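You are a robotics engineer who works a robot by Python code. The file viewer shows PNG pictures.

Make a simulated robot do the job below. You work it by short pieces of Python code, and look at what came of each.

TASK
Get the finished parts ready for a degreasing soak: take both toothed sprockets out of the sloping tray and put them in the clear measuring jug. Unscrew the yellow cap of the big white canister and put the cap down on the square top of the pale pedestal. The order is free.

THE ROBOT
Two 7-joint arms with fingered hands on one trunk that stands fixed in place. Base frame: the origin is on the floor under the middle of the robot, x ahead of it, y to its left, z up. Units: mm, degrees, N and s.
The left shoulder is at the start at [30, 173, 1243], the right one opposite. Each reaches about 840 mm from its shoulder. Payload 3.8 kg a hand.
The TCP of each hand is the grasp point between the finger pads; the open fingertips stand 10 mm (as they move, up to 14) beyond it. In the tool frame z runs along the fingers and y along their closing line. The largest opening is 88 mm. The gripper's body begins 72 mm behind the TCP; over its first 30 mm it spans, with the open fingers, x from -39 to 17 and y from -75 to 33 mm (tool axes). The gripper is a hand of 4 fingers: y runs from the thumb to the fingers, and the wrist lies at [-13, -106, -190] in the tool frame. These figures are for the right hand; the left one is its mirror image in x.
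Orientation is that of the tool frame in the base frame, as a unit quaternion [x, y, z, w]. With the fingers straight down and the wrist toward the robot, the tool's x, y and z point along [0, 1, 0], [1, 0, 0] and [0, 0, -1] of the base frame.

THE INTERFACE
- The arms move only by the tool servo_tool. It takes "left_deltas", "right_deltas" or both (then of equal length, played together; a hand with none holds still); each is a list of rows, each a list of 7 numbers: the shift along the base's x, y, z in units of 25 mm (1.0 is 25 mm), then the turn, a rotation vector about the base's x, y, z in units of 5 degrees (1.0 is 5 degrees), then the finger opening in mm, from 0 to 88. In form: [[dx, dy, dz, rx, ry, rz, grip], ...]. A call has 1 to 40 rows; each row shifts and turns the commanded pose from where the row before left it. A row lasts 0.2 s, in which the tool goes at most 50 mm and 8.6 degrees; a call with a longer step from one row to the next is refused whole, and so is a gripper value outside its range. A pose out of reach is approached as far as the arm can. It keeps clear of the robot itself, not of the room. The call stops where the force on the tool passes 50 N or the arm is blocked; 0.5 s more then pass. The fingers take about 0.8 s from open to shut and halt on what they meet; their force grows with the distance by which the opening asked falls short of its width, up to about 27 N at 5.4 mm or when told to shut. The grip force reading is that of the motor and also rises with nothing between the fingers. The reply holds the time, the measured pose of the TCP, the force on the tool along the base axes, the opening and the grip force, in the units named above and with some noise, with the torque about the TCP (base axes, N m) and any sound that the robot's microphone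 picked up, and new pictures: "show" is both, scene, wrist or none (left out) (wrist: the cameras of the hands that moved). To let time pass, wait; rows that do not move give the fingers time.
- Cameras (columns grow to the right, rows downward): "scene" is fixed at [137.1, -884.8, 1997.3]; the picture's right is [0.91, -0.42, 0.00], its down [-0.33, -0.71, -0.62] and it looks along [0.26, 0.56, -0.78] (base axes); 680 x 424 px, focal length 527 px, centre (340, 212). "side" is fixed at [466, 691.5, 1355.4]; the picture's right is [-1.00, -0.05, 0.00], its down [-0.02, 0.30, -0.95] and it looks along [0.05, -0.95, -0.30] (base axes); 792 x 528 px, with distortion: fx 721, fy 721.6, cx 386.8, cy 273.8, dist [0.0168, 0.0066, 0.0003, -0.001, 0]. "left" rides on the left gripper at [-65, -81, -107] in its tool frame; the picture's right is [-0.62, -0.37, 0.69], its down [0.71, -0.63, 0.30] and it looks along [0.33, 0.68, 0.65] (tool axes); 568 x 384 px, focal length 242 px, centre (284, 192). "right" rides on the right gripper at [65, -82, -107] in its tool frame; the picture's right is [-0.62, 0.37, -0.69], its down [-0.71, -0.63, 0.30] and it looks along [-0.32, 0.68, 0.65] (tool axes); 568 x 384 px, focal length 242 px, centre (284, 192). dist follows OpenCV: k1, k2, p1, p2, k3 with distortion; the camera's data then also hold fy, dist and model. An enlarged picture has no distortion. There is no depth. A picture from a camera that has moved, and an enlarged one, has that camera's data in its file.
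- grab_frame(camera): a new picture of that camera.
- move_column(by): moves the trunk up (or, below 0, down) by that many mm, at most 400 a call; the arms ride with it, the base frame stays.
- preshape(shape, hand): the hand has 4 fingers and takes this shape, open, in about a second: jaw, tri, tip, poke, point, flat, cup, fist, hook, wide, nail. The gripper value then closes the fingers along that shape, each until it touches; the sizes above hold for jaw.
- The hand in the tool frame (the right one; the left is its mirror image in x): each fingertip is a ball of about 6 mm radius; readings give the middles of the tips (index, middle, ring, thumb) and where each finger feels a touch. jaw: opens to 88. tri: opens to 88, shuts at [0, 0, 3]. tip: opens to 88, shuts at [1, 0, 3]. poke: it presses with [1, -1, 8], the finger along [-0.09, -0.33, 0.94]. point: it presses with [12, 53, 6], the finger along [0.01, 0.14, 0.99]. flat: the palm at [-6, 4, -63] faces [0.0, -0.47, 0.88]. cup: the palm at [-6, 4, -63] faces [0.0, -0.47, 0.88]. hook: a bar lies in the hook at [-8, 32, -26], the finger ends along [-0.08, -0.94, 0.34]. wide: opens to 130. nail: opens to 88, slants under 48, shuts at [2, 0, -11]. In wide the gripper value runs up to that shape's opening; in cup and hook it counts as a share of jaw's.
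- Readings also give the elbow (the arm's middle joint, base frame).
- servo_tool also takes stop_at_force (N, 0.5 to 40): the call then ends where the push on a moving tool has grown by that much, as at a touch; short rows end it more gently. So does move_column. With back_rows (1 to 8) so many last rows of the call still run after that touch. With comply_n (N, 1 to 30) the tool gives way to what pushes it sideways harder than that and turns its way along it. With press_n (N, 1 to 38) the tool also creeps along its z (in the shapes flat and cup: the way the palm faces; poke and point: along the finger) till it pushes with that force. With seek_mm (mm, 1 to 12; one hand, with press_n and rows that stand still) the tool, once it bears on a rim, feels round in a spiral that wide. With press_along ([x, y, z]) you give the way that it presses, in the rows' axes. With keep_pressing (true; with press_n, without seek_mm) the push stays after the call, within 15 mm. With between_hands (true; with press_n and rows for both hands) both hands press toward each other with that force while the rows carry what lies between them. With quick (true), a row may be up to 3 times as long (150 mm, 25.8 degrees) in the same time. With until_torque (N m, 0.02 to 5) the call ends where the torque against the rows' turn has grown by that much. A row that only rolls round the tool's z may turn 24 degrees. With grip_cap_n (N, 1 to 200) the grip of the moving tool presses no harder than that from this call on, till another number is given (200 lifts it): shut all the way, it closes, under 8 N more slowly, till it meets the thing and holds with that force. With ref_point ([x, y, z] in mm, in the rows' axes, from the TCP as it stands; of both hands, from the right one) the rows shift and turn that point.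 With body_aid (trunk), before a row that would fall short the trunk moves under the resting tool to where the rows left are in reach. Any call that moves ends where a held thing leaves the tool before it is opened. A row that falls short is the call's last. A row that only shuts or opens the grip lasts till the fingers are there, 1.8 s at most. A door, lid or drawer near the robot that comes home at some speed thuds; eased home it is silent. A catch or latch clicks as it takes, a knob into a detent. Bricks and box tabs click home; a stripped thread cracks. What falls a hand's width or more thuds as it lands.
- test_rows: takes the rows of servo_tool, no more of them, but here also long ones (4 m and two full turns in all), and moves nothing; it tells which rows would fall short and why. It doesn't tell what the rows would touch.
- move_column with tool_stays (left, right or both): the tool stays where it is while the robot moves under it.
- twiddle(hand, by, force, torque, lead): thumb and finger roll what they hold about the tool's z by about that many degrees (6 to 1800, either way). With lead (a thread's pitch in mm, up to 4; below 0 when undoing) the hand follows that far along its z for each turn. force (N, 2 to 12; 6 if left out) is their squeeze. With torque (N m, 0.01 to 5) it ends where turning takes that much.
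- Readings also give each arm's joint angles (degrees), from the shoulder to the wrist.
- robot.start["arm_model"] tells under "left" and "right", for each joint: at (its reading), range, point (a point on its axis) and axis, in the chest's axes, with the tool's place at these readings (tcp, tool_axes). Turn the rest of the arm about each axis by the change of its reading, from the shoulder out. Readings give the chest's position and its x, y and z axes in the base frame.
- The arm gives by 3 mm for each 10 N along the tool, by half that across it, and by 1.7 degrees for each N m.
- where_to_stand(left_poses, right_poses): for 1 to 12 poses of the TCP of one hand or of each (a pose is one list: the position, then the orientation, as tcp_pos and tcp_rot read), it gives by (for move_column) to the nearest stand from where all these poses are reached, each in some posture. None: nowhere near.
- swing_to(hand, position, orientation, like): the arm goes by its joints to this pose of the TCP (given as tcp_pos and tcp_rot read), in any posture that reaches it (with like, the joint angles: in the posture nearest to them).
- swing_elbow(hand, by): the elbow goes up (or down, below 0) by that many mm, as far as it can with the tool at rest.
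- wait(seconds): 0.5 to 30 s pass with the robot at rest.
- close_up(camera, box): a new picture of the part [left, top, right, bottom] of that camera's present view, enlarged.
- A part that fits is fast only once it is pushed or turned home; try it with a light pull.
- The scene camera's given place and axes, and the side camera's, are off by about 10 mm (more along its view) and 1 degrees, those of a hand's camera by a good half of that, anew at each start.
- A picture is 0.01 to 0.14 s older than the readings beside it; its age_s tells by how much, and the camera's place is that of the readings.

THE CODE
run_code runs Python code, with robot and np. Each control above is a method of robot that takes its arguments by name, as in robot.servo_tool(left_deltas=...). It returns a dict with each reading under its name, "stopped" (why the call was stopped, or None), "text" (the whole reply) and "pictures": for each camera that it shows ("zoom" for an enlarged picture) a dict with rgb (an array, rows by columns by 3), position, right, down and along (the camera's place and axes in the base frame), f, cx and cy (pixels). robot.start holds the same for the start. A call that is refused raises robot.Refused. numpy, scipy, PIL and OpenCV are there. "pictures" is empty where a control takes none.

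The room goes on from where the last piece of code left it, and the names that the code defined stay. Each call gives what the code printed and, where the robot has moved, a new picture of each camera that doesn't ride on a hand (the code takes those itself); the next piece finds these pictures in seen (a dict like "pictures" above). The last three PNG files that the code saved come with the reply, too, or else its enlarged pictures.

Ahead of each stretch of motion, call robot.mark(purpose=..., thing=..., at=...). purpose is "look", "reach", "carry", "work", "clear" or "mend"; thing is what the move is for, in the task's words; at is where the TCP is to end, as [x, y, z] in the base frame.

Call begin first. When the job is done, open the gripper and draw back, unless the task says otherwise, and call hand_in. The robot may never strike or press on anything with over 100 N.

Request:
begin()

```text
The code runs in /workdir/runs/start0.
time: 0.0
left_tcp_pos: [541.9, 56.4, 1190.4]
left_tcp_rot: [0.708, 0.706, 0.0, 0.002]
left_ft_force: [0.2, 0.0, 0.3]
left_moment: [0.0, -0.03, -0.01]
left_grip_width: 87.4
left_finger_force: 0.1
left_shape: jaw
left_fingertips: [[-4.6, 48.0, 2.1], [9.3, 50.5, 3.3], [22.7, 50.0, 0.4], [0.1, -50.1, 0.9]]
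left_joint angles: [-29.6, 29.2, -13.0, 103.4, -53.6, 26.6, 57.7]
left_elbow: [198.0, 185.6, 1521.0]
right_tcp_pos: [339.3, -355.8, 1259.6]
right_tcp_rot: [0.707, 0.707, 0.001, 0.0]
right_ft_force: [0.5, -0.1, 0.4]
right_moment: [0.0, -0.01, 0.0]
right_grip_width: 87.8
right_finger_force: 0.0
right_shape: jaw
right_fingertips: [[4.7, 48.4, 2.2], [-9.0, 50.5, 2.6], [-22.8, 50.0, -0.2], [0.3, -50.3, 1.3]]
right_joint angles: [9.9, -18.3, -14.7, 125.3, -7.4, 31.1, -27.5]
right_elbow: [-38.3, -278.9, 1543.0]
trunk travel left (down, up): [-250.0, 340.0]
chest position: [0.9, -0.5, 1243.9]
chest axes: [[1.0, 0.0002, -0.0002], [-0.0002, 1.0, 0.0001], [0.0002, -0.0001, 1.0]]
at 0 s; pictures: scene, side
```

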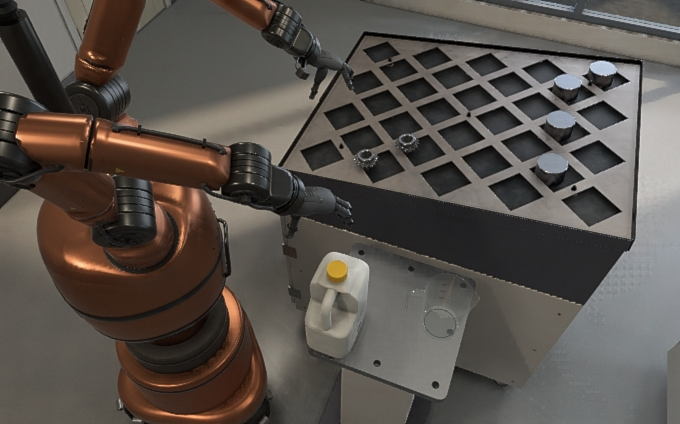

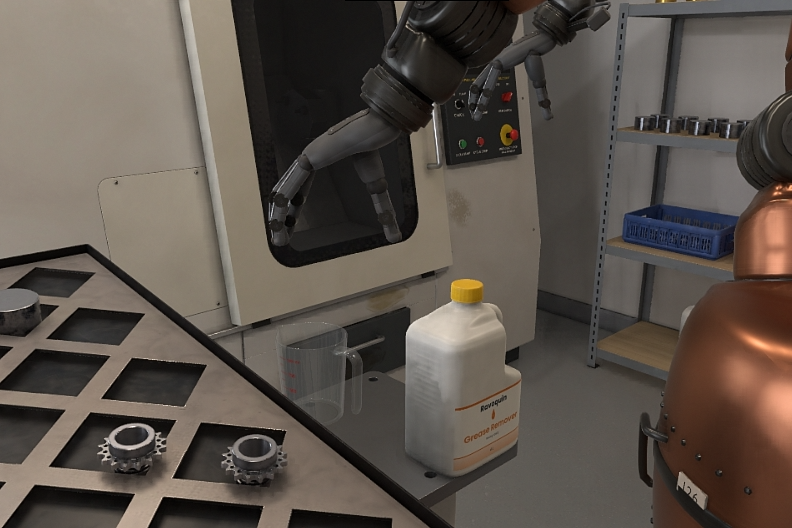

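```python
import numpy as np, json
from PIL import Image
S=robot.start
print({k:(v if k!='pictures' else list(v)) for k,v in S.items() if k not in('text',)})
def sv(p,name):
    Image.fromarray(p['rgb']).save(name)
def info(p): return {k:(np.round(v,4).tolist() if not isinstance(v,str) else v) for k,v in p.items() if k!='rgb'}
for k,p in S['pictures'].items(): print(k,info(p))
z1=robot.close_up(camera='scene',box=[290,230,490,410])['pictures']['zoom']; sv(z1,'z1.png'); print(info(z1), z1['rgb'].shape)
z2=robot.close_up(camera='scene',box=[330,110,450,190])['pictures']['zoom']; sv(z2,'z2.png'); print(info(z2))
z3=robot.close_up(camera='side',box=[260,260,550,510])['pictures']['zoom']; sv(z3,'z3.png'); print(info(z3))
```

```text
{'stopped': None, 'time': 0.0, 'left_tcp_pos': [541.9, 56.4, 1190.4], 'left_tcp_rot': [0.708, 0.706, 0.0, 0.002], 'left_ft_force': [0.2, 0.0, 0.3], 'left_moment': [0.0, -0.03, -0.01], 'left_grip_width': 87.4, 'left_finger_force': 0.1, 'left_shape': 'jaw', 'left_fingertips': [[-4.6, 48.0, 2.1], [9.3, 50.5, 3.3], [22.7, 50.0, 0.4], [0.1, -50.1, 0.9]], 'left_joint angles': [-29.6, 29.2, -13.0, 103.4, -53.6, 26.6, 57.7], 'left_elbow': [198.0, 185.6, 1521.0], 'right_tcp_pos': [339.3, -355.8, 1259.6], 'right_tcp_rot': [0.707, 0.707, 0.001, 0.0], 'right_ft_force': [0.5, -0.1, 0.4], 'right_moment': [0.0, -0.01, 0.0], 'right_grip_width': 87.8, 'right_finger_force': 0.0, 'right_shape': 'jaw', 'right_fingertips': [[4.7, 48.4, 2.2], [-9.0, 50.5, 2.6], [-22.8, 50.0, -0.2], [0.3, -50.3, 1.3]], 'right_joint angles': [9.9, -18.3, -14.7, 125.3, -7.4, 31.1, -27.5], 'right_elbow': [-38.3, -278.9, 1543.0], 'trunk travel left (down, up)': [-250.0, 340.0], 'chest position': [0.9, -0.5, 1243.9], 'chest axes': [[1.0, 0.0002, -0.0002], [-0.0002, 1.0, 0.0001], [0.0002, -0.0001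, 1.0]], 'pictures': ['scene', 'right', 'left', 'side'], 'arm_model': {'left': {'at': [-29.65, 29.15, -13.03, 103.4, -53.65, 26.59, 57.66], 'range': [[-129.0, 129.0], [-84.0, 118.0], [-147.0, 147.0], [2.0, 147.0], [-164.0, 164.0], [-115.0, 115.0], [-172.0, 172.0]], 'point': [[29.8, 119.3, -148.3], [29.8, 173.5, 0.3], [70.7, 180.6, 87.6], [196.4, 183.8, 278.3], [287.5, 147.0, 252.4], [435.2, 70.0, 137.5], [477.4, 69.8, 81.6]], 'axis': [[-0.0002, 0.343, 0.9394], [0.4948, 0.8164, -0.298], [-0.4232, -0.0731, -0.9031], [0.3108, 0.9245, -0.2205], [-0.7298, 0.3808, 0.5678], [0.6747, 0.5355, 0.508], [-0.6031, 0.0031, 0.7977]], 'slides': [False, False, False, False, False, False, False], 'tcp': [541.4, 56.7, -52.1], 'tool_axes': [[0.0014, 1.0, -0.0028], [1.0, -0.0014, 0.0016], [0.0016, -0.0028, -1.0]]}, 'right': {'at': [9.87, -18.28, -14.68, 125.28, -7.35, 31.13, -27.5], 'range': [[-129.0, 129.0], [-84.0, 118.0], [-147.0, 147.0], [2.0, 147.0], [-164.0, 164.0], [-115.0, 115.0], [-172.0, 172.0]], 'point': [[29.8, -119.1, -148.3], [29.8, -173.4, 0.3], [-0.1, -199.9, 88.3], [-39.4, -279.3, 299.0], [53.3, -319.9, 289.6], [231.8, -368.1, 207.2], [273.9, -368.1, 151.3]], 'axis': [[0.0002, 0.3428, -0.9394], [0.1714, 0.9255, 0.3378], [-0.3092, -0.275, 0.9104], [0.4029, 0.8293, 0.3873], [0.8818, -0.2383, -0.407], [0.3682, 0.8871, 0.2783], [0.6025, 0.0003, -0.7981]], 'slides': [False, False, False, False, False, False, False], 'tcp': [337.8, -355.5, 17.5], 'tool_axes': [[-0.0004, 1.0, 0.0001], [1.0, 0.0004, 0.0008], [0.0008, 0.0001, -1.0]]}}}
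scene {'position': [137.1, -884.8, 1997.3], 'right': [0.9096, -0.4154, 0.0], 'down': [-0.3257, -0.7132, -0.6207], 'along': [0.2578, 0.5647, -0.784], 'f': 527.4, 'cx': 340.0, 'cy': 212.0, 'age_s': 0.068}
right {'position': [256.8, -290.8, 1366.6], 'right': [0.369, -0.6198, 0.6925], 'down': [-0.6289, -0.7151, -0.305], 'along': [0.6843, -0.323, -0.6538], 'f': 241.9, 'cx': 284.0, 'cy': 192.0, 'age_s': 0.067}
left {'position': [460.5, -7.6, 1296.9], 'right': [-0.3678, -0.6224, -0.691], 'down': [-0.6295, 0.7136, -0.3076], 'along': [0.6845, 0.3218, -0.6542], 'f': 241.9, 'cx': 284.0, 'cy': 192.0, 'age_s': 0.071}
side {'position': [466.0, 691.5, 1355.4], 'right': [-0.9987, -0.0514, 0.0], 'down': [-0.0156, 0.304, -0.9526], 'along': [0.049, -0.9513, -0.3044], 'f': 721.0, 'cx': 386.8, 'cy': 273.8, 'fy': 721.6, 'dist': [0.0168, 0.0066, 0.0003, -0.001, 0.0], 'model': 'radial', 'age_s': 0.084}
{'position': [137.1, -884.8, 1997.3], 'right': [0.9096, -0.4154, 0.0], 'down': [-0.3257, -0.7132, -0.6207], 'along': [0.2578, 0.5647, -0.784], 'f': 1242.4, 'cx': 222.2, 'cy': -42.4, 'age_s': 0.068} (424, 680, 3)
{'position': [137.1, -884.8, 1997.3], 'right': [0.9096, -0.4154, 0.0], 'down': [-0.3257, -0.7132, -0.6207], 'along': [0.2578, 0.5647, -0.784], 'f': 2795.4, 'cx': 75.0, 'cy': 540.6, 'age_s': 0.068}
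{'position': [466.0, 691.5, 1355.4], 'right': [-0.9987, -0.0514, 0.0], 'down': [-0.0156, 0.304, -0.9526], 'along': [0.049, -0.9513, -0.3044], 'f': 1514.8, 'cx': 357.5, 'cy': 28.9, 'age_s': 0.084}
at 0 s; pictures: z1.png, z2.png, z3.png
```

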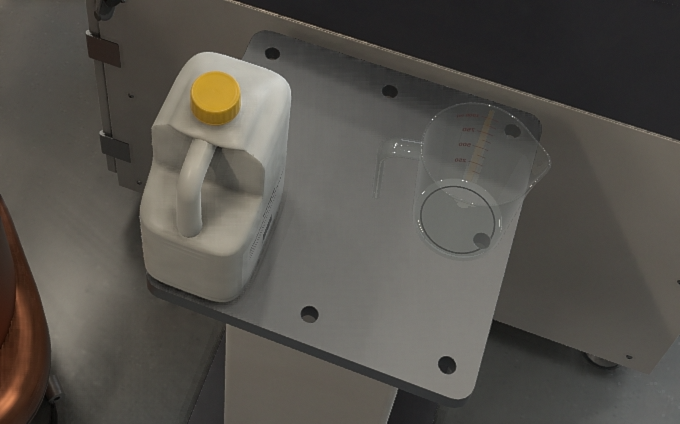

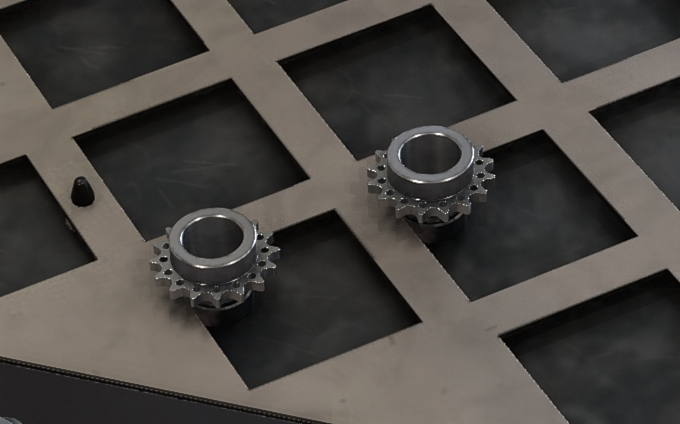

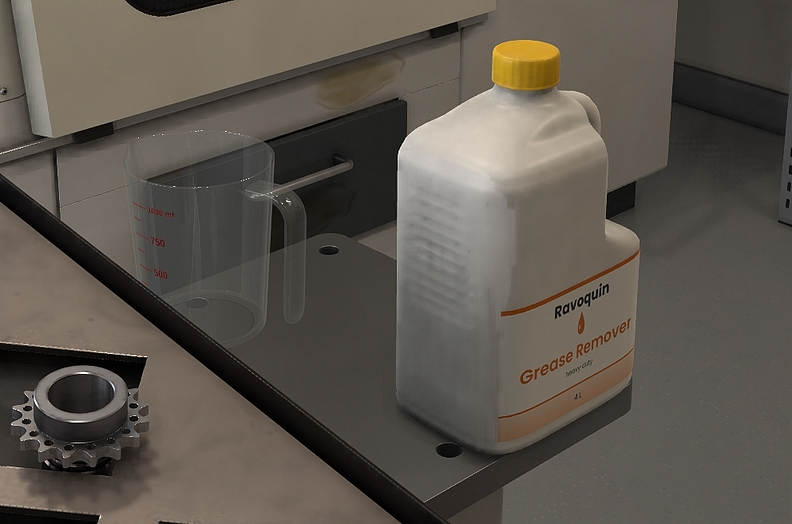

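```python
sv(S['pictures']['left'],'l.png'); sv(S['pictures']['right'],'r.png')
z4=robot.close_up(camera='side',box=[80,400,300,520])['pictures']['zoom']; sv(z4,'z4.png'); print(info(z4))
```

```text
{'position': [466.0, 691.5, 1355.4], 'right': [-0.9987, -0.0514, 0.0], 'down': [-0.0156, 0.304, -0.9526], 'along': [0.049, -0.9513, -0.3044], 'f': 2610.4, 'cx': 1104.9, 'cy': -409.4, 'age_s': 0.084}
at 0 s; pictures: l.png, r.png, z4.png
```

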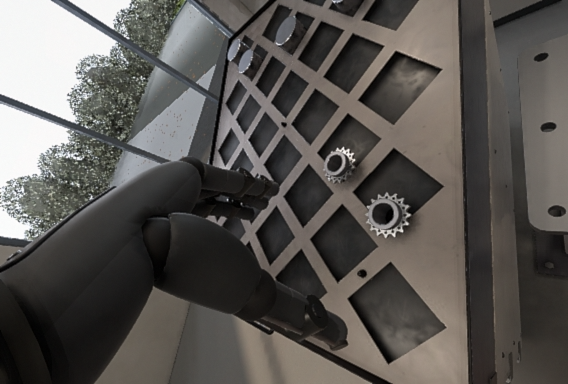

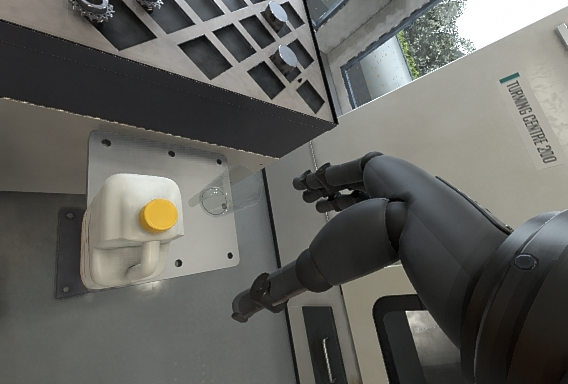

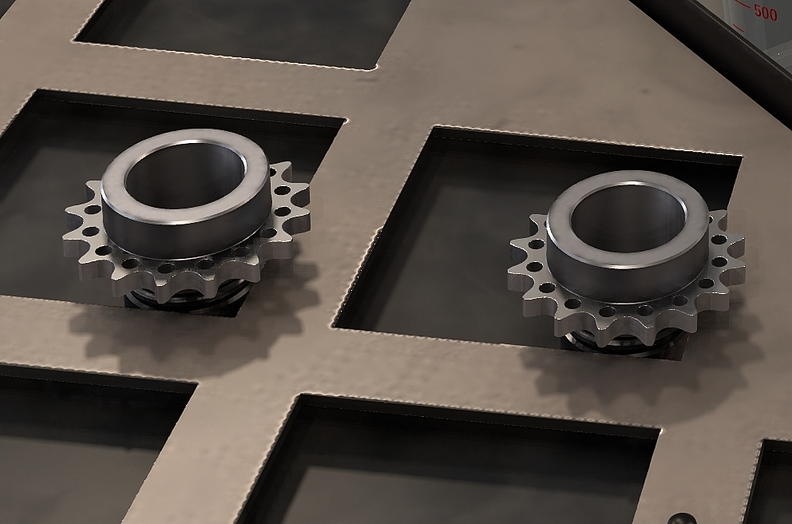

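```python
Z={'z1':z1,'z2':z2,'z3':z3,'z4':z4}
def cu(name,cam,box):
    p=robot.close_up(camera=cam,box=box)['pictures']['zoom']; sv(p,name+'.png'); Z[name]=p; print(name,info(p),p['rgb'].shape); return p
cu('z5','left',[300,130,460,250]);
cu('z6','right',[50,115,300,300]);
cu('z7','left',[400,20,568,240]);
```

```text
z5 {'position': [460.5, -7.6, 1296.9], 'right': [-0.3678, -0.6224, -0.691], 'down': [-0.6295, 0.7136, -0.3076], 'along': [0.6845, 0.3218, -0.6542], 'f': 774.2, 'cx': -23.2, 'cy': 198.4, 'age_s': 0.071} (384, 568, 3)
z6 {'position': [256.8, -290.8, 1366.6], 'right': [0.369, -0.6198, 0.6925], 'down': [-0.6289, -0.7151, -0.305], 'along': [0.6843, -0.323, -0.6538], 'f': 502.2, 'cx': 510.2, 'cy': 159.8, 'age_s': 0.067} (384, 568, 3)
z7 {'position': [460.5, -7.6, 1296.9], 'right': [-0.3678, -0.6224, -0.691], 'down': [-0.6295, 0.7136, -0.3076], 'along': [0.6845, 0.3218, -0.6542], 'f': 422.3, 'cx': 72.3, 'cy': 300.2, 'age_s': 0.071} (384, 568, 3)
at 0 s; pictures: z5.png, z6.png, z7.png
```

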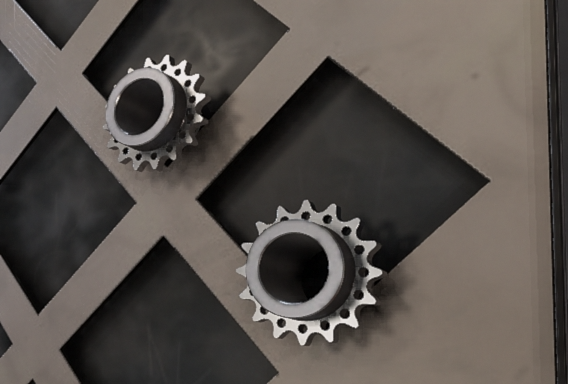

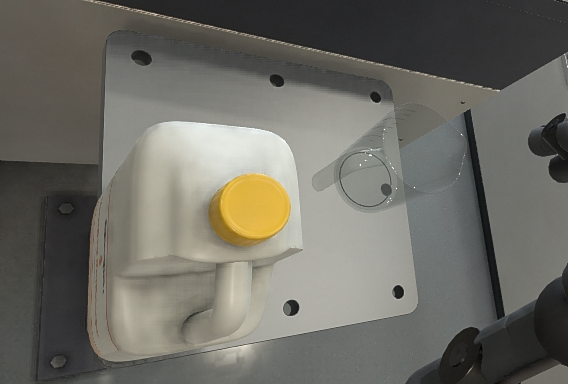

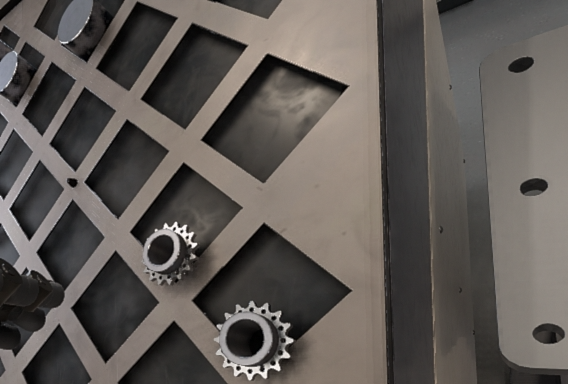

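```python
from scipy.optimize import least_squares
from scipy.spatial.transform import Rotation as R
CAM={'z1':'scene','z2':'scene','z3':'side','z4':'side','z5':'left','z6':'right','z7':'left'}
obs={
'H1':{'z1':(272.5,53),'z6':(141.5,57.5),'z7':(548,333),'z3':(449,450)},
'H2':{'z1':(390,91),'z6':(277,80),'z7':(533.5,186.5)},
'H3':{'z1':(512,130),'z6':(375.5,97),'z7':(521,64.5)},
'H4':{'z1':(481.5,241),'z6':(386,189.5),'z3':(198,303)},
'H5':{'z1':(447.5,364.5),'z6':(398,292),'z3':(329,250.5)},
'H6':{'z1':(310,314),'z6':(291,307.5)},
'cap':{'z1':(215.5,93),'z6':(256.5,206),'z3':(526,49)},
'A':{'z2':(212.5,237),'z4':(627,211),'z5':(293,268)},
'B':{'z2':(430,152),'z4':(185,169),'z5':(139,107)},
'a1':{'z2':(336,210),'z5':(197,200),'z4':(332,327)},
'a2':{'z2':(421,322),'z5':(329,56),'z4':(434,126)},
'a3':{'z2':(249,389),'z5':(490,181),'z4':(743,155)},
'b3':{'z2':(470,301),'z5':(289,29),'z4':(347,120)},
'b2':{'z2':(637,236),'z4':(37,90)},
'b1':{'z2':(544,130),'z5':(82,73)},
}
corr={c:np.zeros(6) for c in ['scene','side','left','right']}
def camRT(p,c6=None):
    M=np.array([p['right'],p['down'],p['along']],float); t=np.array(p['position'],float)
    if c6 is not None:
        t=t+M.T@c6[:3]; M=R.from_rotvec(np.radians(c6[3:])).as_matrix()@M
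    return M,t
def proj(p,X,c6=None):
    M,t=camRT(p,c6); q=(np.atleast_2d(X)-t)@M.T
    u=np.stack([p['f']*q[:,0]/q[:,2]+p['cx'],p['f']*q[:,1]/q[:,2]+p['cy']],1)
    return u if np.ndim(X)>1 else u[0]
def ray(p,uv,c6=None):
    M,t=camRT(p,c6); d=M.T@np.array([(uv[0]-p['cx'])/p['f'],(uv[1]-p['cy'])/p['f'],1]); return t,d/np.linalg.norm(d)
def tri(o):
    A=np.zeros((3,3));b=np.zeros(3)
    for k,uv in o.items():
        t,d=ray(Z[k],uv,corr[CAM[k]]); P=np.eye(3)-np.outer(d,d); A+=P;b+=P@t
    return np.linalg.solve(A,b)
def onz(k,uv,z):
    t,d=ray(Z[k],uv,corr[CAM[k]]); return t+d*(z-t[2])/d[2]
for n,o in obs.items():
    X=tri(o); print(n,X.round(1),{k:(proj(Z[k],X)-uv).round(1).tolist() for k,uv in o.items()})
def BA(obs,sig=1.0,verbose=True):
    names=list(obs); cams=list(corr)
    x0=np.concatenate([corr[c] for c in cams]+[tri(obs[n]) for n in names])
    pri={'scene':[7,7,12,.6,.6,.6],'side':[7,7,12,.6,.6,.6],'left':[4,4,6,.4,.4,.4],'right':[4,4,6,.4,.4,.4]}
    def f(x):
        r=[]
        for i,c in enumerate(cams): r+=list(x[6*i:6*i+6]/pri[c])
        P={n:x[24+3*j:27+3*j] for j,n in enumerate(names)}
        for n in names:
            for k,uv in obs[n].items():
                i=cams.index(CAM[k]); r+=list((proj(Z[k],P[n],x[6*i:6*i+6])-uv)/sig)
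        hz=[P[n][2] for n in names if n[0]=='H']; r+=list((np.array(hz)-np.mean(hz))/0.3)
        return np.array(r)
    s=least_squares(f,x0)
    for i,c in enumerate(cams): corr[c]=s.x[6*i:6*i+6]
    P={n:s.x[24+3*j:27+3*j] for j,n in enumerate(names)}
    C=np.linalg.inv(s.jac.T@s.jac); sd=np.sqrt(np.diag(C))
    if verbose:
        for c in cams: print(c,corr[c].round(2))
        for j,n in enumerate(names): print(n,P[n].round(1),sd[24+3*j:27+3*j].round(1),{k:(proj(Z[k],P[n],corr[CAM[k]])-uv).round(1).tolist() for k,uv in obs[n].items()})
    return P
P=BA(obs)
```

```text
H1 [ 511.1 -147.   802.8] {'z1': [-21.4, -15.4], 'z6': [-21.8, 10.4], 'z7': [76.9, -4.9], 'z3': [-94.5, 2.7]}
H2 [ 654.8 -240.8  742.3] {'z1': [2.8, -6.7], 'z6': [-6.0, 7.5], 'z7': [-2.7, -4.8]}
H3 [ 758.3 -346.1  742.8] {'z1': [3.1, -7.5], 'z6': [-4.2, 6.9], 'z7': [-1.8, -3.1]}
H4 [ 657.2 -451.1  742.2] {'z1': [7.7, -9.6], 'z6': [-2.6, 6.8], 'z3': [3.4, 2.0]}
H5 [ 552.8 -555.3  742.3] {'z1': [9.4, -9.5], 'z6': [-2.6, 7.3], 'z3': [3.6, 2.4]}
H6 [ 448.  -449.4  738.6] {'z1': [8.6, -6.7], 'z6': [-6.3, 8.8]}
cap [ 397.3 -318.5 1018.4] {'z1': [8.3, -7.4], 'z6': [-6.0, 10.6], 'z3': [3.7, 1.4]}
A [635.5  33.8 948.1] {'z2': [-1.1, -12.6], 'z4': [11.4, 18.1], 'z5': [7.2, -12.4]}
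B [765.4  34.1 957.8] {'z2': [-0.4, -12.8], 'z4': [10.2, 19.2], 'z5': [5.5, -9.5]}
a1 [720.1  51.  917.7] {'z2': [-1.6, -12.4], 'z5': [6.4, -10.2], 'z4': [9.4, 18.4]}
a2 [718.9 -49.9 926.4] {'z2': [2.9, -11.4], 'z5': [5.4, -8.2], 'z4': [11.1, 16.4]}
a3 [617.9 -49.3 919.4] {'z2': [1.1, -10.2], 'z5': [6.1, -11.4], 'z4': [10.9, 15.9]}
b3 [747.9 -48.9 928.6] {'z2': [2.0, -11.4], 'z5': [6.1, -7.7], 'z4': [8.3, 15.8]}
b2 [849.4 -53.7 936.3] {'z2': [8.0, -8.2], 'z4': [16.1, 9.4]}
b1 [858.2  57.  914.2] {'z2': [3.2, -7.4], 'z5': [5.9, 2.1]}
scene [33.54 21.51 46.91 -1.23  1.99  1.22]
side [  9.19  93.63 155.18  -6.8   -1.49 -10.5 ]
left [-30.53 -25.32 -36.57   1.53  -6.33   0.48]
right [-17.25   0.1  -52.6    0.57  -3.79   4.54]
H1 [ 481.6 -171.8  836.9] [3.8 3.4 5.4] {'z1': [-23.9, 3.1], 'z6': [-7.6, 1.9], 'z7': [19.4, 5.3], 'z3': [-30.8, 12.4]}
H2 [ 592.8 -268.4  835.7] [4.3 3.6 5.4] {'z1': [-9.6, 1.0], 'z6': [5.0, 3.4], 'z7': [-4.4, -3.3]}
H3 [ 689.3 -364.8  836.1] [4.9 4.1 5.4] {'z1': [-5.7, 3.5], 'z6': [2.3, 7.7], 'z7': [-6.9, -1.5]}
H4 [ 616.9 -458.5  835.8] [4.6 4.4 5.4] {'z1': [9.6, -6.5], 'z6': [5.6, -2.5], 'z3': [11.0, 3.4]}
H5 [ 523.1 -554.5  834.7] [4.3 4.9 5.4] {'z1': [7.1, -5.0], 'z6': [0.3, -5.3], 'z3': [8.2, -8.8]}
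H6 [ 416.5 -462.1  835.6] [3.9 4.3 5.4] {'z1': [-3.7, -0.9], 'z6': [4.5, -0.7]}
cap [ 381.5 -320.2 1017.4] [3.4 3.3 4.2] {'z1': [-4.5, 8.4], 'z6': [-5.4, -2.8], 'z3': [-7.2, -3.7]}
A [603.3   6.3 983.6] [3.9 3.5 4.4] {'z2': [8.2, -0.3], 'z4': [4.2, -0.3], 'z5': [-4.1, 2.1]}
B [ 706.8   -2.4 1009.3] [4.5 3.6 4.4] {'z2': [-8.2, 0.4], 'z4': [-7.4, -1.4], 'z5': [12.1, 1.2]}
a1 [673.1  15.4 971.1] [4.3 3.6 4.6] {'z2': [3.3, -5.3], 'z5': [-2.3, -4.7], 'z4': [4.3, 2.0]}
a2 [670.9 -80.2 980.2] [4.3 3.4 4.5] {'z2': [2.4, -2.7], 'z5': [2.8, 1.7], 'z4': [0.1, 0.3]}
a3 [588.2 -77.6 959.1] [3.9 3.3 4.6] {'z2': [13.5, 6.2], 'z5': [-17.7, -0.4], 'z4': [14.2, -3.5]}
b3 [693.9 -80.2 985.8] [4.4 3.4 4.5] {'z2': [-2.7, -3.4], 'z5': [7.3, -0.4], 'z4': [-3.2, 0.9]}
b2 [ 776.4  -91.9 1004.9] [4.9 3.5 4.4] {'z2': [-1.1, 1.2], 'z4': [-0.8, -0.4]}
b1 [786.2  14.  980.6] [5.1 3.8 4.8] {'z2': [-1.6, 2.2], 'z5': [-2.9, -1.7]}
at 0 s; pictures: none, as the robot has not moved
```

```python
del obs['H1']['z3']
corr={c:np.zeros(6) for c in ['scene','side','left','right']}
P=BA(obs)
print(onz('z3',(449,450),P['H1'][2]))
```

```text
scene [ 6.51 -3.03  6.24 -0.43  0.31  0.61]
side [-2.27  4.56  0.17 -0.25 -0.45 -0.27]
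left [ 1.07 -3.42  1.4  -0.06  0.38 -0.04]
right [ -2.35   1.33 -11.96   0.22   0.24   0.06]
H1 [ 549.  -129.3  750.8] [4.3 3.8 6.4] {'z1': [0.2, 0.2], 'z6': [-0.2, -0.5], 'z7': [0.2, -0.1]}
H2 [ 652.5 -234.1  750.8] [4.8 3.9 6.4] {'z1': [-0.1, 0.1], 'z6': [-0.1, 0.2], 'z7': [-0.2, -0.2]}
H3 [ 755.7 -338.4  750.8] [5.5 4.3 6.4] {'z1': [-0.1, 0.5], 'z6': [-0.1, 0.0], 'z7': [-0.2, 0.0]}
H4 [ 651.4 -443.   750.8] [5.  4.5 6.4] {'z1': [0.2, -0.6], 'z6': [0.3, 0.4], 'z3': [0.2, 0.1]}
H5 [ 547.8 -546.8  750.8] [4.6 5.  6.4] {'z1': [-0.1, -0.1], 'z6': [0.4, -0.0], 'z3': [0.1, 0.2]}
H6 [ 443.8 -442.3  750.8] [4.1 4.3 6.4] {'z1': [0.1, -0.1], 'z6': [-0.0, 0.1]}
cap [ 394.2 -312.  1021.2] [3.4 3.3 4.4] {'z1': [0.5, 0.0], 'z6': [-0.2, 0.0], 'z3': [0.2, -0.1]}
A [634.1  37.7 956.2] [4.1 3.7 4.6] {'z2': [0.2, -0.8], 'z4': [0.4, 0.4], 'z5': [0.2, -0.6]}
B [761.7  38.  967.2] [4.8 3.8 4.7] {'z2': [-0.0, 0.3], 'z4': [0.5, 0.4], 'z5': [-1.2, -0.8]}
a1 [717.2  54.9 927.1] [4.6 3.9 4.9] {'z2': [-0.8, -0.1], 'z5': [0.3, -0.7], 'z4': [-0.3, 0.1]}
a2 [715.8 -44.8 936.2] [4.6 3.6 4.8] {'z2': [1.0, 0.2], 'z5': [-0.5, 0.7], 'z4': [0.5, -0.1]}
a3 [616.6 -44.2 928.3] [4.1 3.5 4.8] {'z2': [-0.3, 0.0], 'z5': [0.5, 0.4], 'z4': [-0.7, -0.2]}
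b3 [744.  -43.7 938.6] [4.8 3.6 4.8] {'z2': [-0.7, 0.7], 'z5': [0.6, 0.9], 'z4': [-1.0, -0.7]}
b2 [843.8 -43.8 946.9] [5.4 3.8 4.9] {'z2': [0.4, -0.3], 'z4': [0.2, 0.2]}
b1 [845.   54.4 938.2] [5.6 4.1 5.2] {'z2': [0.0, -0.0], 'z5': [0.0, 0.0]}
[ 444.71015296 -232.88847233  750.80017363]
at 0 s; pictures: none, as the robot has not moved
```

```python
cu('j1','scene',[395,260,495,350]); CAM['j1']='scene'
cu('j2','side',[255,310,395,440]); CAM['j2']='side'
cu('h1','side',[240,0,540,260]); CAM['h1']='side'
```

```text
j1 {'position': [137.1, -884.8, 1997.3], 'right': [0.9096, -0.4154, 0.0], 'down': [-0.3257, -0.7132, -0.6207], 'along': [0.2578, 0.5647, -0.784], 'f': 2484.8, 'cx': -154.7, 'cy': -226.1, 'age_s': 0.068} (424, 680, 3)
j2 {'position': [466.0, 691.5, 1355.4], 'right': [-0.9987, -0.0514, 0.0], 'down': [-0.0156, 0.304, -0.9526], 'along': [0.049, -0.9513, -0.3044], 'f': 2909.2, 'cx': 644.8, 'cy': -145.8, 'age_s': 0.084} (524, 792, 3)
h1 {'position': [466.0, 691.5, 1355.4], 'right': [-0.9987, -0.0514, 0.0], 'down': [-0.0156, 0.304, -0.9526], 'along': [0.049, -0.9513, -0.3044], 'f': 1457.4, 'cx': 389.3, 'cy': 551.6, 'age_s': 0.084} (524, 792, 3)
at 0 s; pictures: j1.png, j2.png, h1.png
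```

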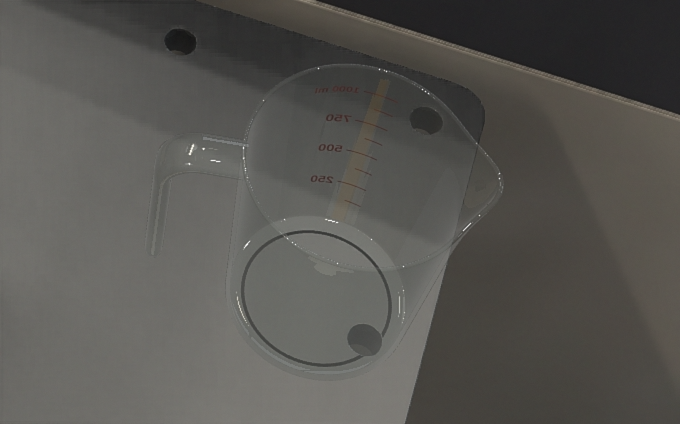

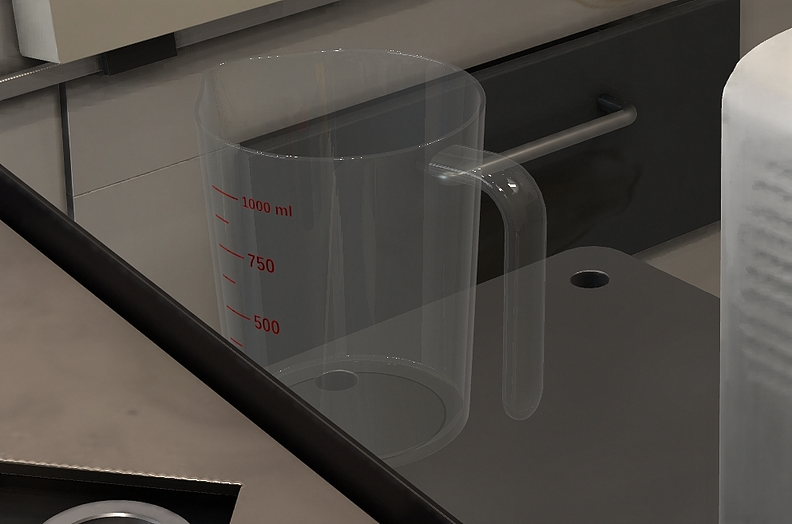

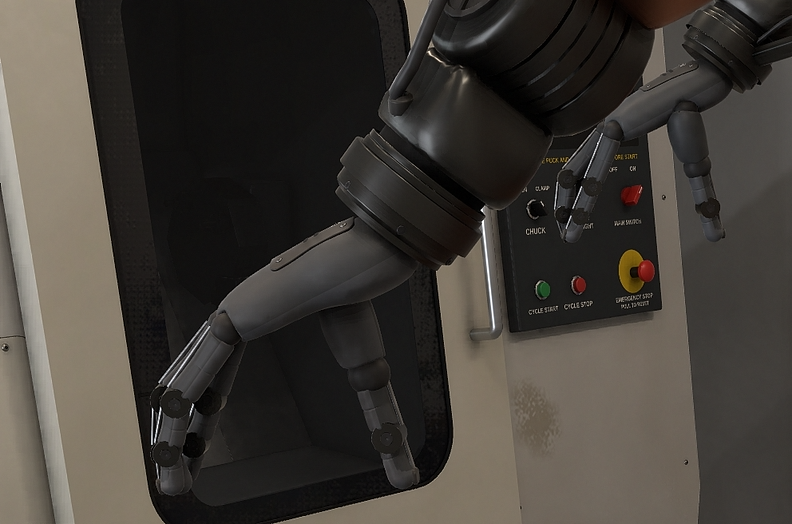

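```python
import cv2
def pj(k,X): return proj(Z[k],X,corr[CAM[k]])
def circ(c,r,n=(0,0,1),N=360):
    n=np.array(n,float);n/=np.linalg.norm(n); a=np.cross(n,[0,1,0]);a/=np.linalg.norm(a);b=np.cross(n,a)
    t=np.linspace(0,2*np.pi,N); return np.array(c)+r*(np.outer(np.cos(t),a)+np.outer(np.sin(t),b))
def cdist(k,pts,c,r,n=(0,0,1)):
    n=np.array(n,float);n/=np.linalg.norm(n);o=[]
    for uv in pts:
        t,d=ray(Z[k],uv,corr[CAM[k]]); X=t+d*((np.array(c)-t)@n)/(d@n); o.append(np.linalg.norm(X-c)-r)
    return o
rim={'j1':[(244,150),(262,101),(300,73),(345,65),(390,72),(425,92),(255,200),(286,237),(330,262),(380,269),(420,263)],
     'j2':[(485,100),(470,72),(420,55),(370,50),(300,156),(345,158),(400,153),(450,136),(240,146),(205,127)]}
s=least_squares(lambda x:sum([cdist(k,p,x[:3],x[3]) for k,p in rim.items()],[]),[640,-420,900,58]);print(s.x.round(1),np.round(s.fun,1)); JR=s.x
foot={'j1':[(242,290),(310,231),(390,305),(325,365),(262,249),(370,253),(270,344)],'j2':[(446,411),(400,376),(420,442)]}
s=least_squares(lambda x:sum([cdist(k,p,x[:3],x[3]) for k,p in foot.items()],[]),[640,-420,750,45]);print(s.x.round(1),np.round(s.fun,1)); JF=s.x
print('spout',onz('j1',(502,183),JR[2]),'handle',onz('j1',(165,150),JR[2]-20))
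def draw(k,curves,name,scale=1):
    im=np.ascontiguousarray(Z[k]['rgb'].copy())
    if scale!=1: im=cv2.resize(im,None,fx=scale,fy=scale,interpolation=cv2.INTER_CUBIC)
    for c in curves:
        u=(pj(k,np.atleast_2d(c)))*scale
        if len(u)==1: cv2.circle(im,tuple(int(round(v)) for v in u[0]),2,(255,0,0),-1)
        else: cv2.polylines(im,[np.round(u*8).astype(np.int32)],False,(0,255,0),1,cv2.LINE_AA,3)
    Image.fromarray(im).save(name)
cs=[circ(JR[:3],JR[3]),circ([JR[0],JR[1],751],52)]
draw('j1',cs,'o1.png');draw('j2',cs,'o2.png')
tp=np.array([P[n] for n in ['a1','a2','a3','b1','b2','b3']]); co=np.linalg.lstsq(np.c_[tp[:,:2],np.ones(6)],tp[:,2],rcond=None)[0]; NT=np.array([-co[0],-co[1],1]);NT/=np.linalg.norm(NT);print(co,NT)
cs=[]
for n in 'AB': cs+=[circ(P[n],24,NT),circ(P[n],16,NT),circ(P[n]-14*NT,24,NT),circ(P[n]-14*NT,35,NT)]
draw('z4',cs,'o3.png')
```

```text
[ 640.4 -410.6  895.6   58.7] [-0.8 -0.2  0.3  0.2  0.6 -0.7 -0.4 -0.5 -0.2 -0.4  0.7 -0.3  1.2  0.2
 -0.5 -1.4 -0.   1.6  0.4 -0.1  0.4]
[ 641.3 -410.6  751.7   40.2] [ 1.3 -0.3 -1.   0.6 -0.3  1.3  0.8 -0.1 -0.8 -1.5]
spout [ 700.36135983 -448.51703238  895.60950928] handle [ 562.21542003 -354.18263044  875.60950928]
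[ 8.30466906e-02 -9.17528044e-02  8.72811884e+02] [-0.08241796  0.09105816  0.99242919]
at 0 s; pictures: o1.png, o2.png, o3.png
```

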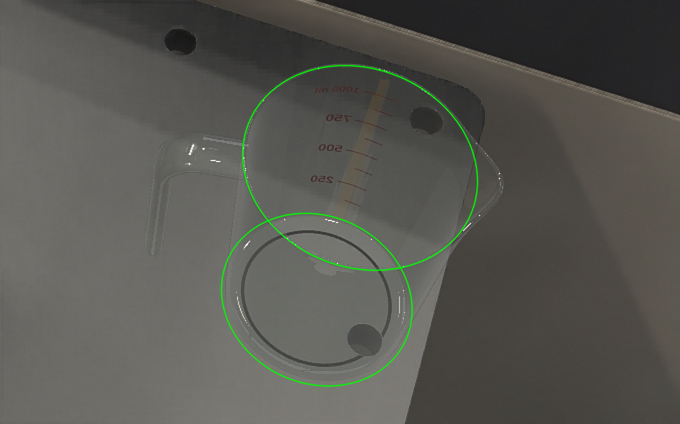

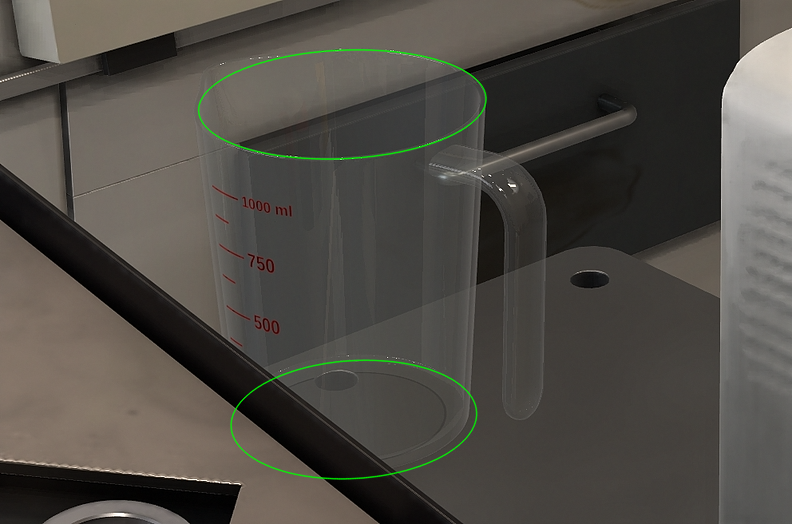

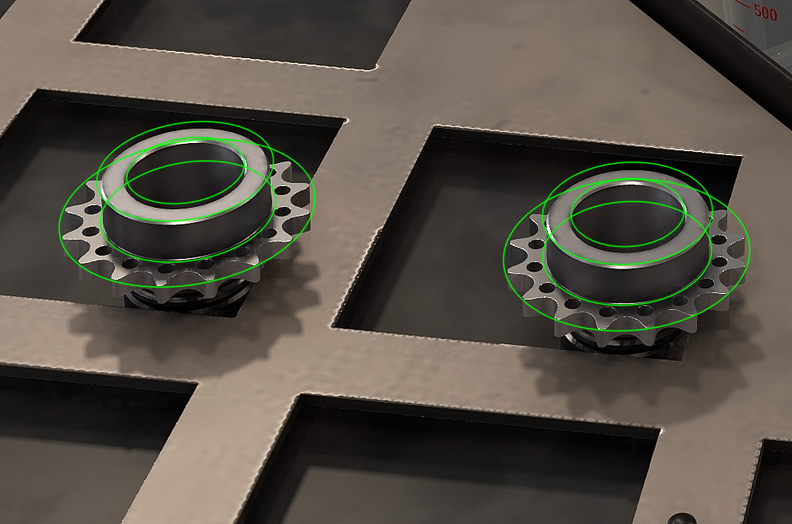

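```python
def ony(k,uv,y):
    t,d=ray(Z[k],uv,corr[CAM[k]]); return t+d*(y-t[1])/d[1]
T=np.array(S['left_tcp_pos'])
for n,uv,xx in [('ringtip',(174,480),23),('thumbtip',(403,473),0),('mid back pip',(150,392),9),('ring pip',(172,402),23),('ring dip',(168,453),23),('knuckle',(210,315),9),('ringknuckle',(225,327),23),('back1',(270,265),10),('back2',(352,218),10),('flange front',(336,190),12),('flange front top',(345,150),12),('flange bottom',(440,268),12),('flange bottom2',(480,235),12),('palm heel',(415,275),10),('thumb base back',(372,305),0),('thumb mid back',(390,370),0),('thumb ip back',(405,438),0),('thumb base front',(320,318),0),('palm',(290,322),10),('wrist',(550,140),12)]:
    X=ony('h1',uv,T[1]+xx)-T; print(n,'tool y,z',round(X[0],1),round(-X[2],1))
cu('h2','side',[450,0,630,130]); CAM['h2']='side'
cu('h3','scene',[200,130,370,245]); CAM['h3']='scene'
cu('h4','scene',[250,0,380,110]); CAM['h4']='scene'
```

```text
ringtip tool y,z 47.1 0.8
thumbtip tool y,z -52.4 2.7
mid back pip tool y,z 58.6 -35.4
ring pip tool y,z 46.3 -33.9
ring dip tool y,z 49.2 -11.3
knuckle tool y,z 30.7 -69.3
ringknuckle tool y,z 22.2 -66.3
back1 tool y,z 4.0 -90.8
back2 tool y,z -31.2 -110.4
flange front tool y,z -24.8 -122.0
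flange front top tool y,z -28.7 -138.1
flange bottom tool y,z -68.4 -89.9
flange bottom2 tool y,z -85.1 -103.7
palm heel tool y,z -57.8 -86.7
thumb base back tool y,z -38.9 -72.6
thumb mid back tool y,z -46.7 -44.1
thumb ip back tool y,z -53.3 -13.5
thumb base front tool y,z -16.1 -66.9
palm tool y,z -4.0 -66.6
wrist tool y,z -113.2 -142.0
h2 {'position': [466.0, 691.5, 1355.4], 'right': [-0.9987, -0.0514, 0.0], 'down': [-0.0156, 0.304, -0.9526], 'along': [0.049, -0.9513, -0.3044], 'f': 2916.7, 'cx': -222.9, 'cy': 1103.9, 'age_s': 0.084} (524, 792, 3)
h3 {'position': [137.1, -884.8, 1997.3], 'right': [0.9096, -0.4154, 0.0], 'down': [-0.3257, -0.7132, -0.6207], 'along': [0.2578, 0.5647, -0.784], 'f': 1944.6, 'cx': 542.8, 'cy': 302.3, 'age_s': 0.068} (424, 680, 3)
h4 {'position': [137.1, -884.8, 1997.3], 'right': [0.9096, -0.4154, 0.0], 'down': [-0.3257, -0.7132, -0.6207], 'along': [0.2578, 0.5647, -0.784], 'f': 2033.0, 'cx': 436.4, 'cy': 817.2, 'age_s': 0.068} (424, 680, 3)
at 0 s; pictures: h2.png, h3.png, h4.png
```

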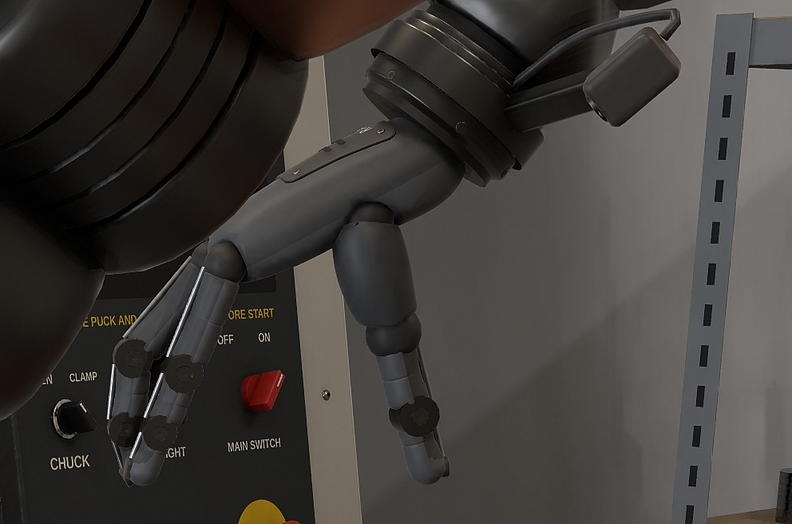

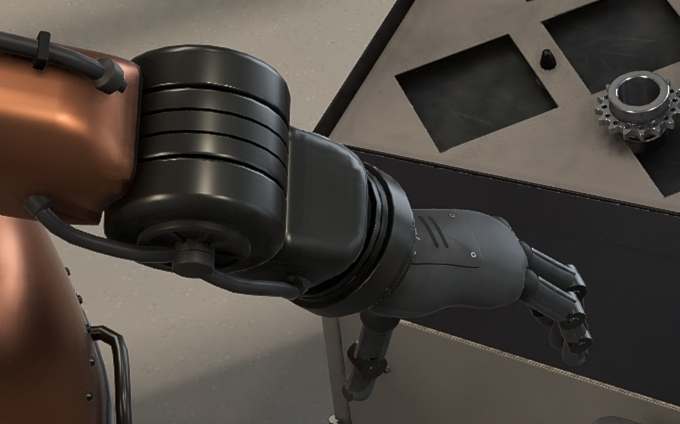

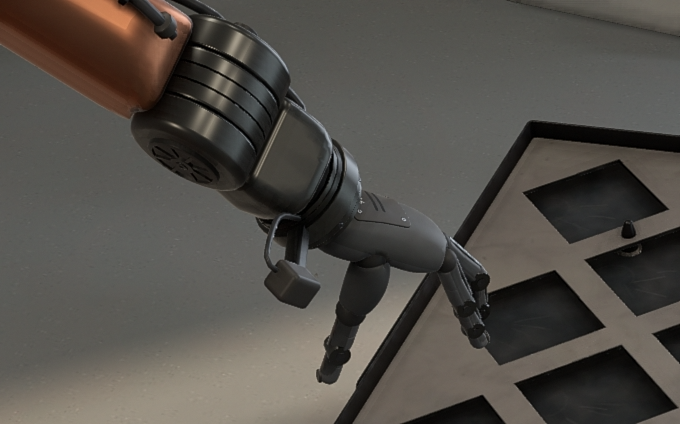

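```python
cu('c1','scene',[280,245,400,365]); CAM['c1']='scene'
cu('c2','side',[380,270,550,485]); CAM['c2']='side'
cu('c3','right',[70,165,210,300]); CAM['c3']='right'
```

```text
c1 {'position': [137.1, -884.8, 1997.3], 'right': [0.9096, -0.4154, 0.0], 'down': [-0.3257, -0.7132, -0.6207], 'along': [0.2578, 0.5647, -0.784], 'f': 1863.6, 'cx': 340.0, 'cy': -116.6, 'age_s': 0.068} (424, 680, 3)
c2 {'position': [466.0, 691.5, 1355.4], 'right': [-0.9987, -0.0514, 0.0], 'down': [-0.0156, 0.304, -0.9526], 'along': [0.049, -0.9513, -0.3044], 'f': 1760.4, 'cx': 205.0, 'cy': 9.2, 'age_s': 0.084} (524, 792, 3)
c3 {'position': [256.8, -290.8, 1366.6], 'right': [0.369, -0.6198, 0.6925], 'down': [-0.6289, -0.7151, -0.305], 'along': [0.6843, -0.323, -0.6538], 'f': 688.2, 'cx': 693.6, 'cy': 76.8, 'age_s': 0.067} (384, 568, 3)
at 0 s; pictures: c1.png, c2.png, c3.png
```

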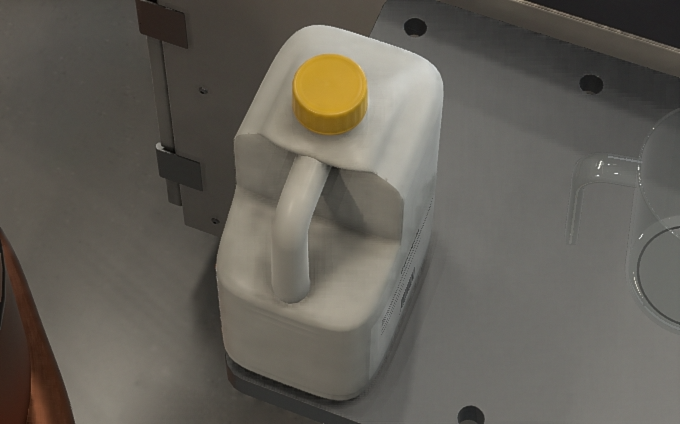

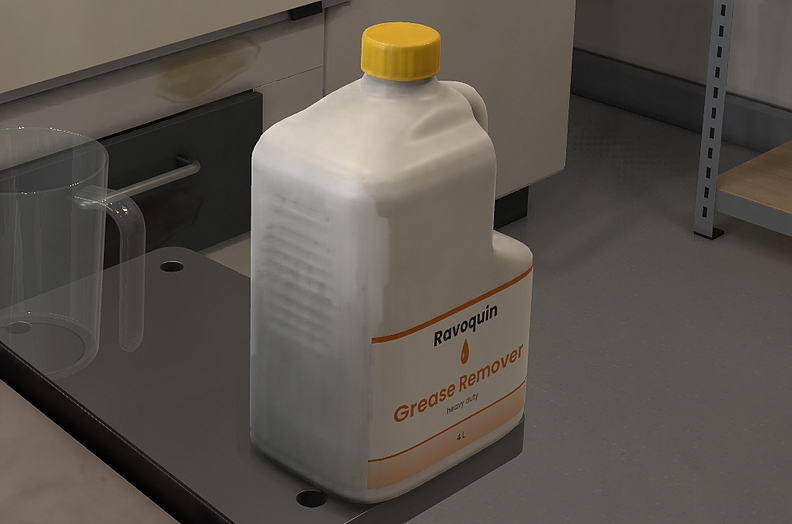

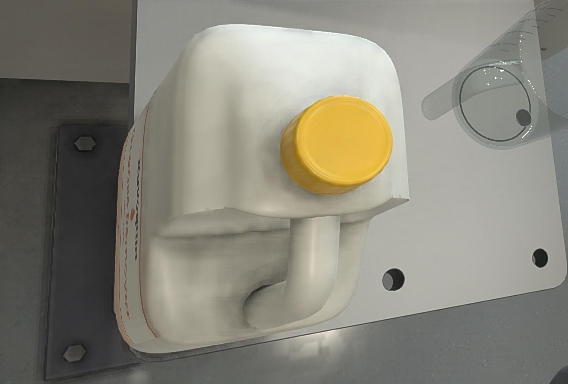

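```python
capo={'c1':[(294,85),(331,55),(367,83),(331,115),(304,65),(357,65),(305,106),(357,104)],
      'c2':[(363,36),(440,36),(401,22),(401,47)],
      'c3':[(295,137),(345,97),(392,134),(343,176),(310,109),(378,108),(308,165),(378,162)]}
s=least_squares(lambda x:sum([cdist(k,p,x[:3],x[3]) for k,p in capo.items()],[]),[394,-312,1020,23]);print(s.x.round(1),np.round(s.fun,1)); CP=s.x
# canister features
print('ridge right',tri({'c1':(402,200),'c3':(409,199)}).round(1))
print('ridge left',tri({'c1':(236,137),'c3':(158,222)}).round(1))
print('handle root',tri({'c1':(313,160),'c3':(314,217)}).round(1))
print('handle foot',tri({'c1':(291,292),'c3':(262,308)}).round(1))
def box(c,ang,L0,L1,W,z,r=18):
    u=np.array([np.cos(np.radians(ang)),np.sin(np.radians(ang)),0]);v=np.array([-u[1],u[0],0]);o=[]
    for (a,b,t0) in [(L1-r,W-r,0),(L0+r,W-r,90),(L0+r,-W+r,180),(L1-r,-W+r,270)]:
        for t in np.radians(np.linspace(t0,t0+90,8)): o.append(np.array([c[0],c[1],z])+u*(a+r*np.cos(t))+v*(b+r*np.sin(t)))
    return np.array(o+o[:1])
def can(ang=45,L0=-100,L1=72,W=56):
    return [circ(CP[:3],CP[3]),circ(CP[:3]-[0,0,24],CP[3]+.7),box(CP,ang,L0,L1,W,758),box(CP,ang,L0,L1,W,880),box(CP,ang,-35,L1,W,955)]
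cs=can()
for k in ['c1','c2','c3']: draw(k,cs,'o'+k+'.png')
```

```text
[ 395.1 -310.3 1020.7   22. ] [ 0.8 -0.4  0.2 -0.   0.  -0.5  0.3 -0.8  0.4  1.9  1.8  2.  -0.3 -1.5
  1.5 -2.4 -1.8  0.9 -0.6 -1.6]
ridge right [ 419.5 -367.7  954.5]
ridge left [ 336.3 -283.4  953.7]
handle root [ 372.3 -331.8  977.6]
handle foot [ 345.  -359.6  871.8]
at 0 s; pictures: oc1.png, oc2.png, oc3.png
```

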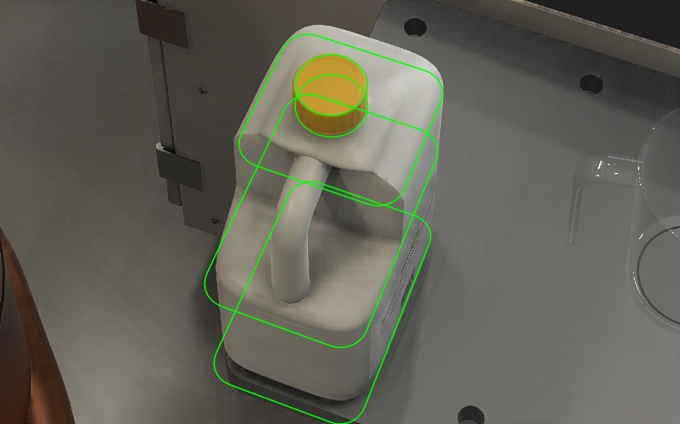

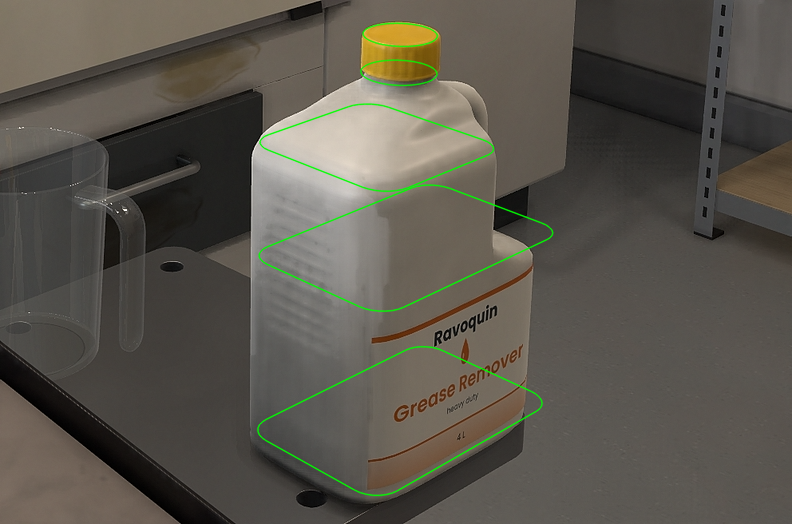

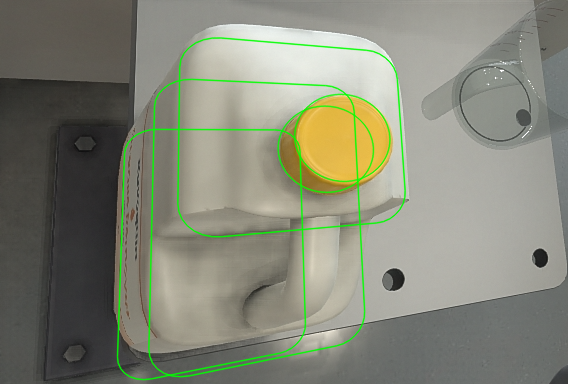

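```python
def can(ang=45,L=82,W=59):
    return [circ(CP[:3],CP[3]),circ(CP[:3]-[0,0,22],CP[3]+.7),box(CP,ang,-L,L,W,760,24),box(CP,ang,-L,L,W,870,24),box(CP,ang,-28,L,W,950,24)]
cs=can()
u45=np.array([.7071,.7071,0]);v45=np.array([-.7071,.7071,0])
hd=np.array([CP[:3]*[1,1,0]+u45*a+[0,0,z] for a,z in [(-28,968),(-45,966),(-62,955),(-70,935),(-70,872)]])
for k in ['c1','c2','c3']: draw(k,cs+[hd],'o'+k+'.png')
```

```text
at 0 s; pictures: oc1.png, oc2.png, oc3.png
```

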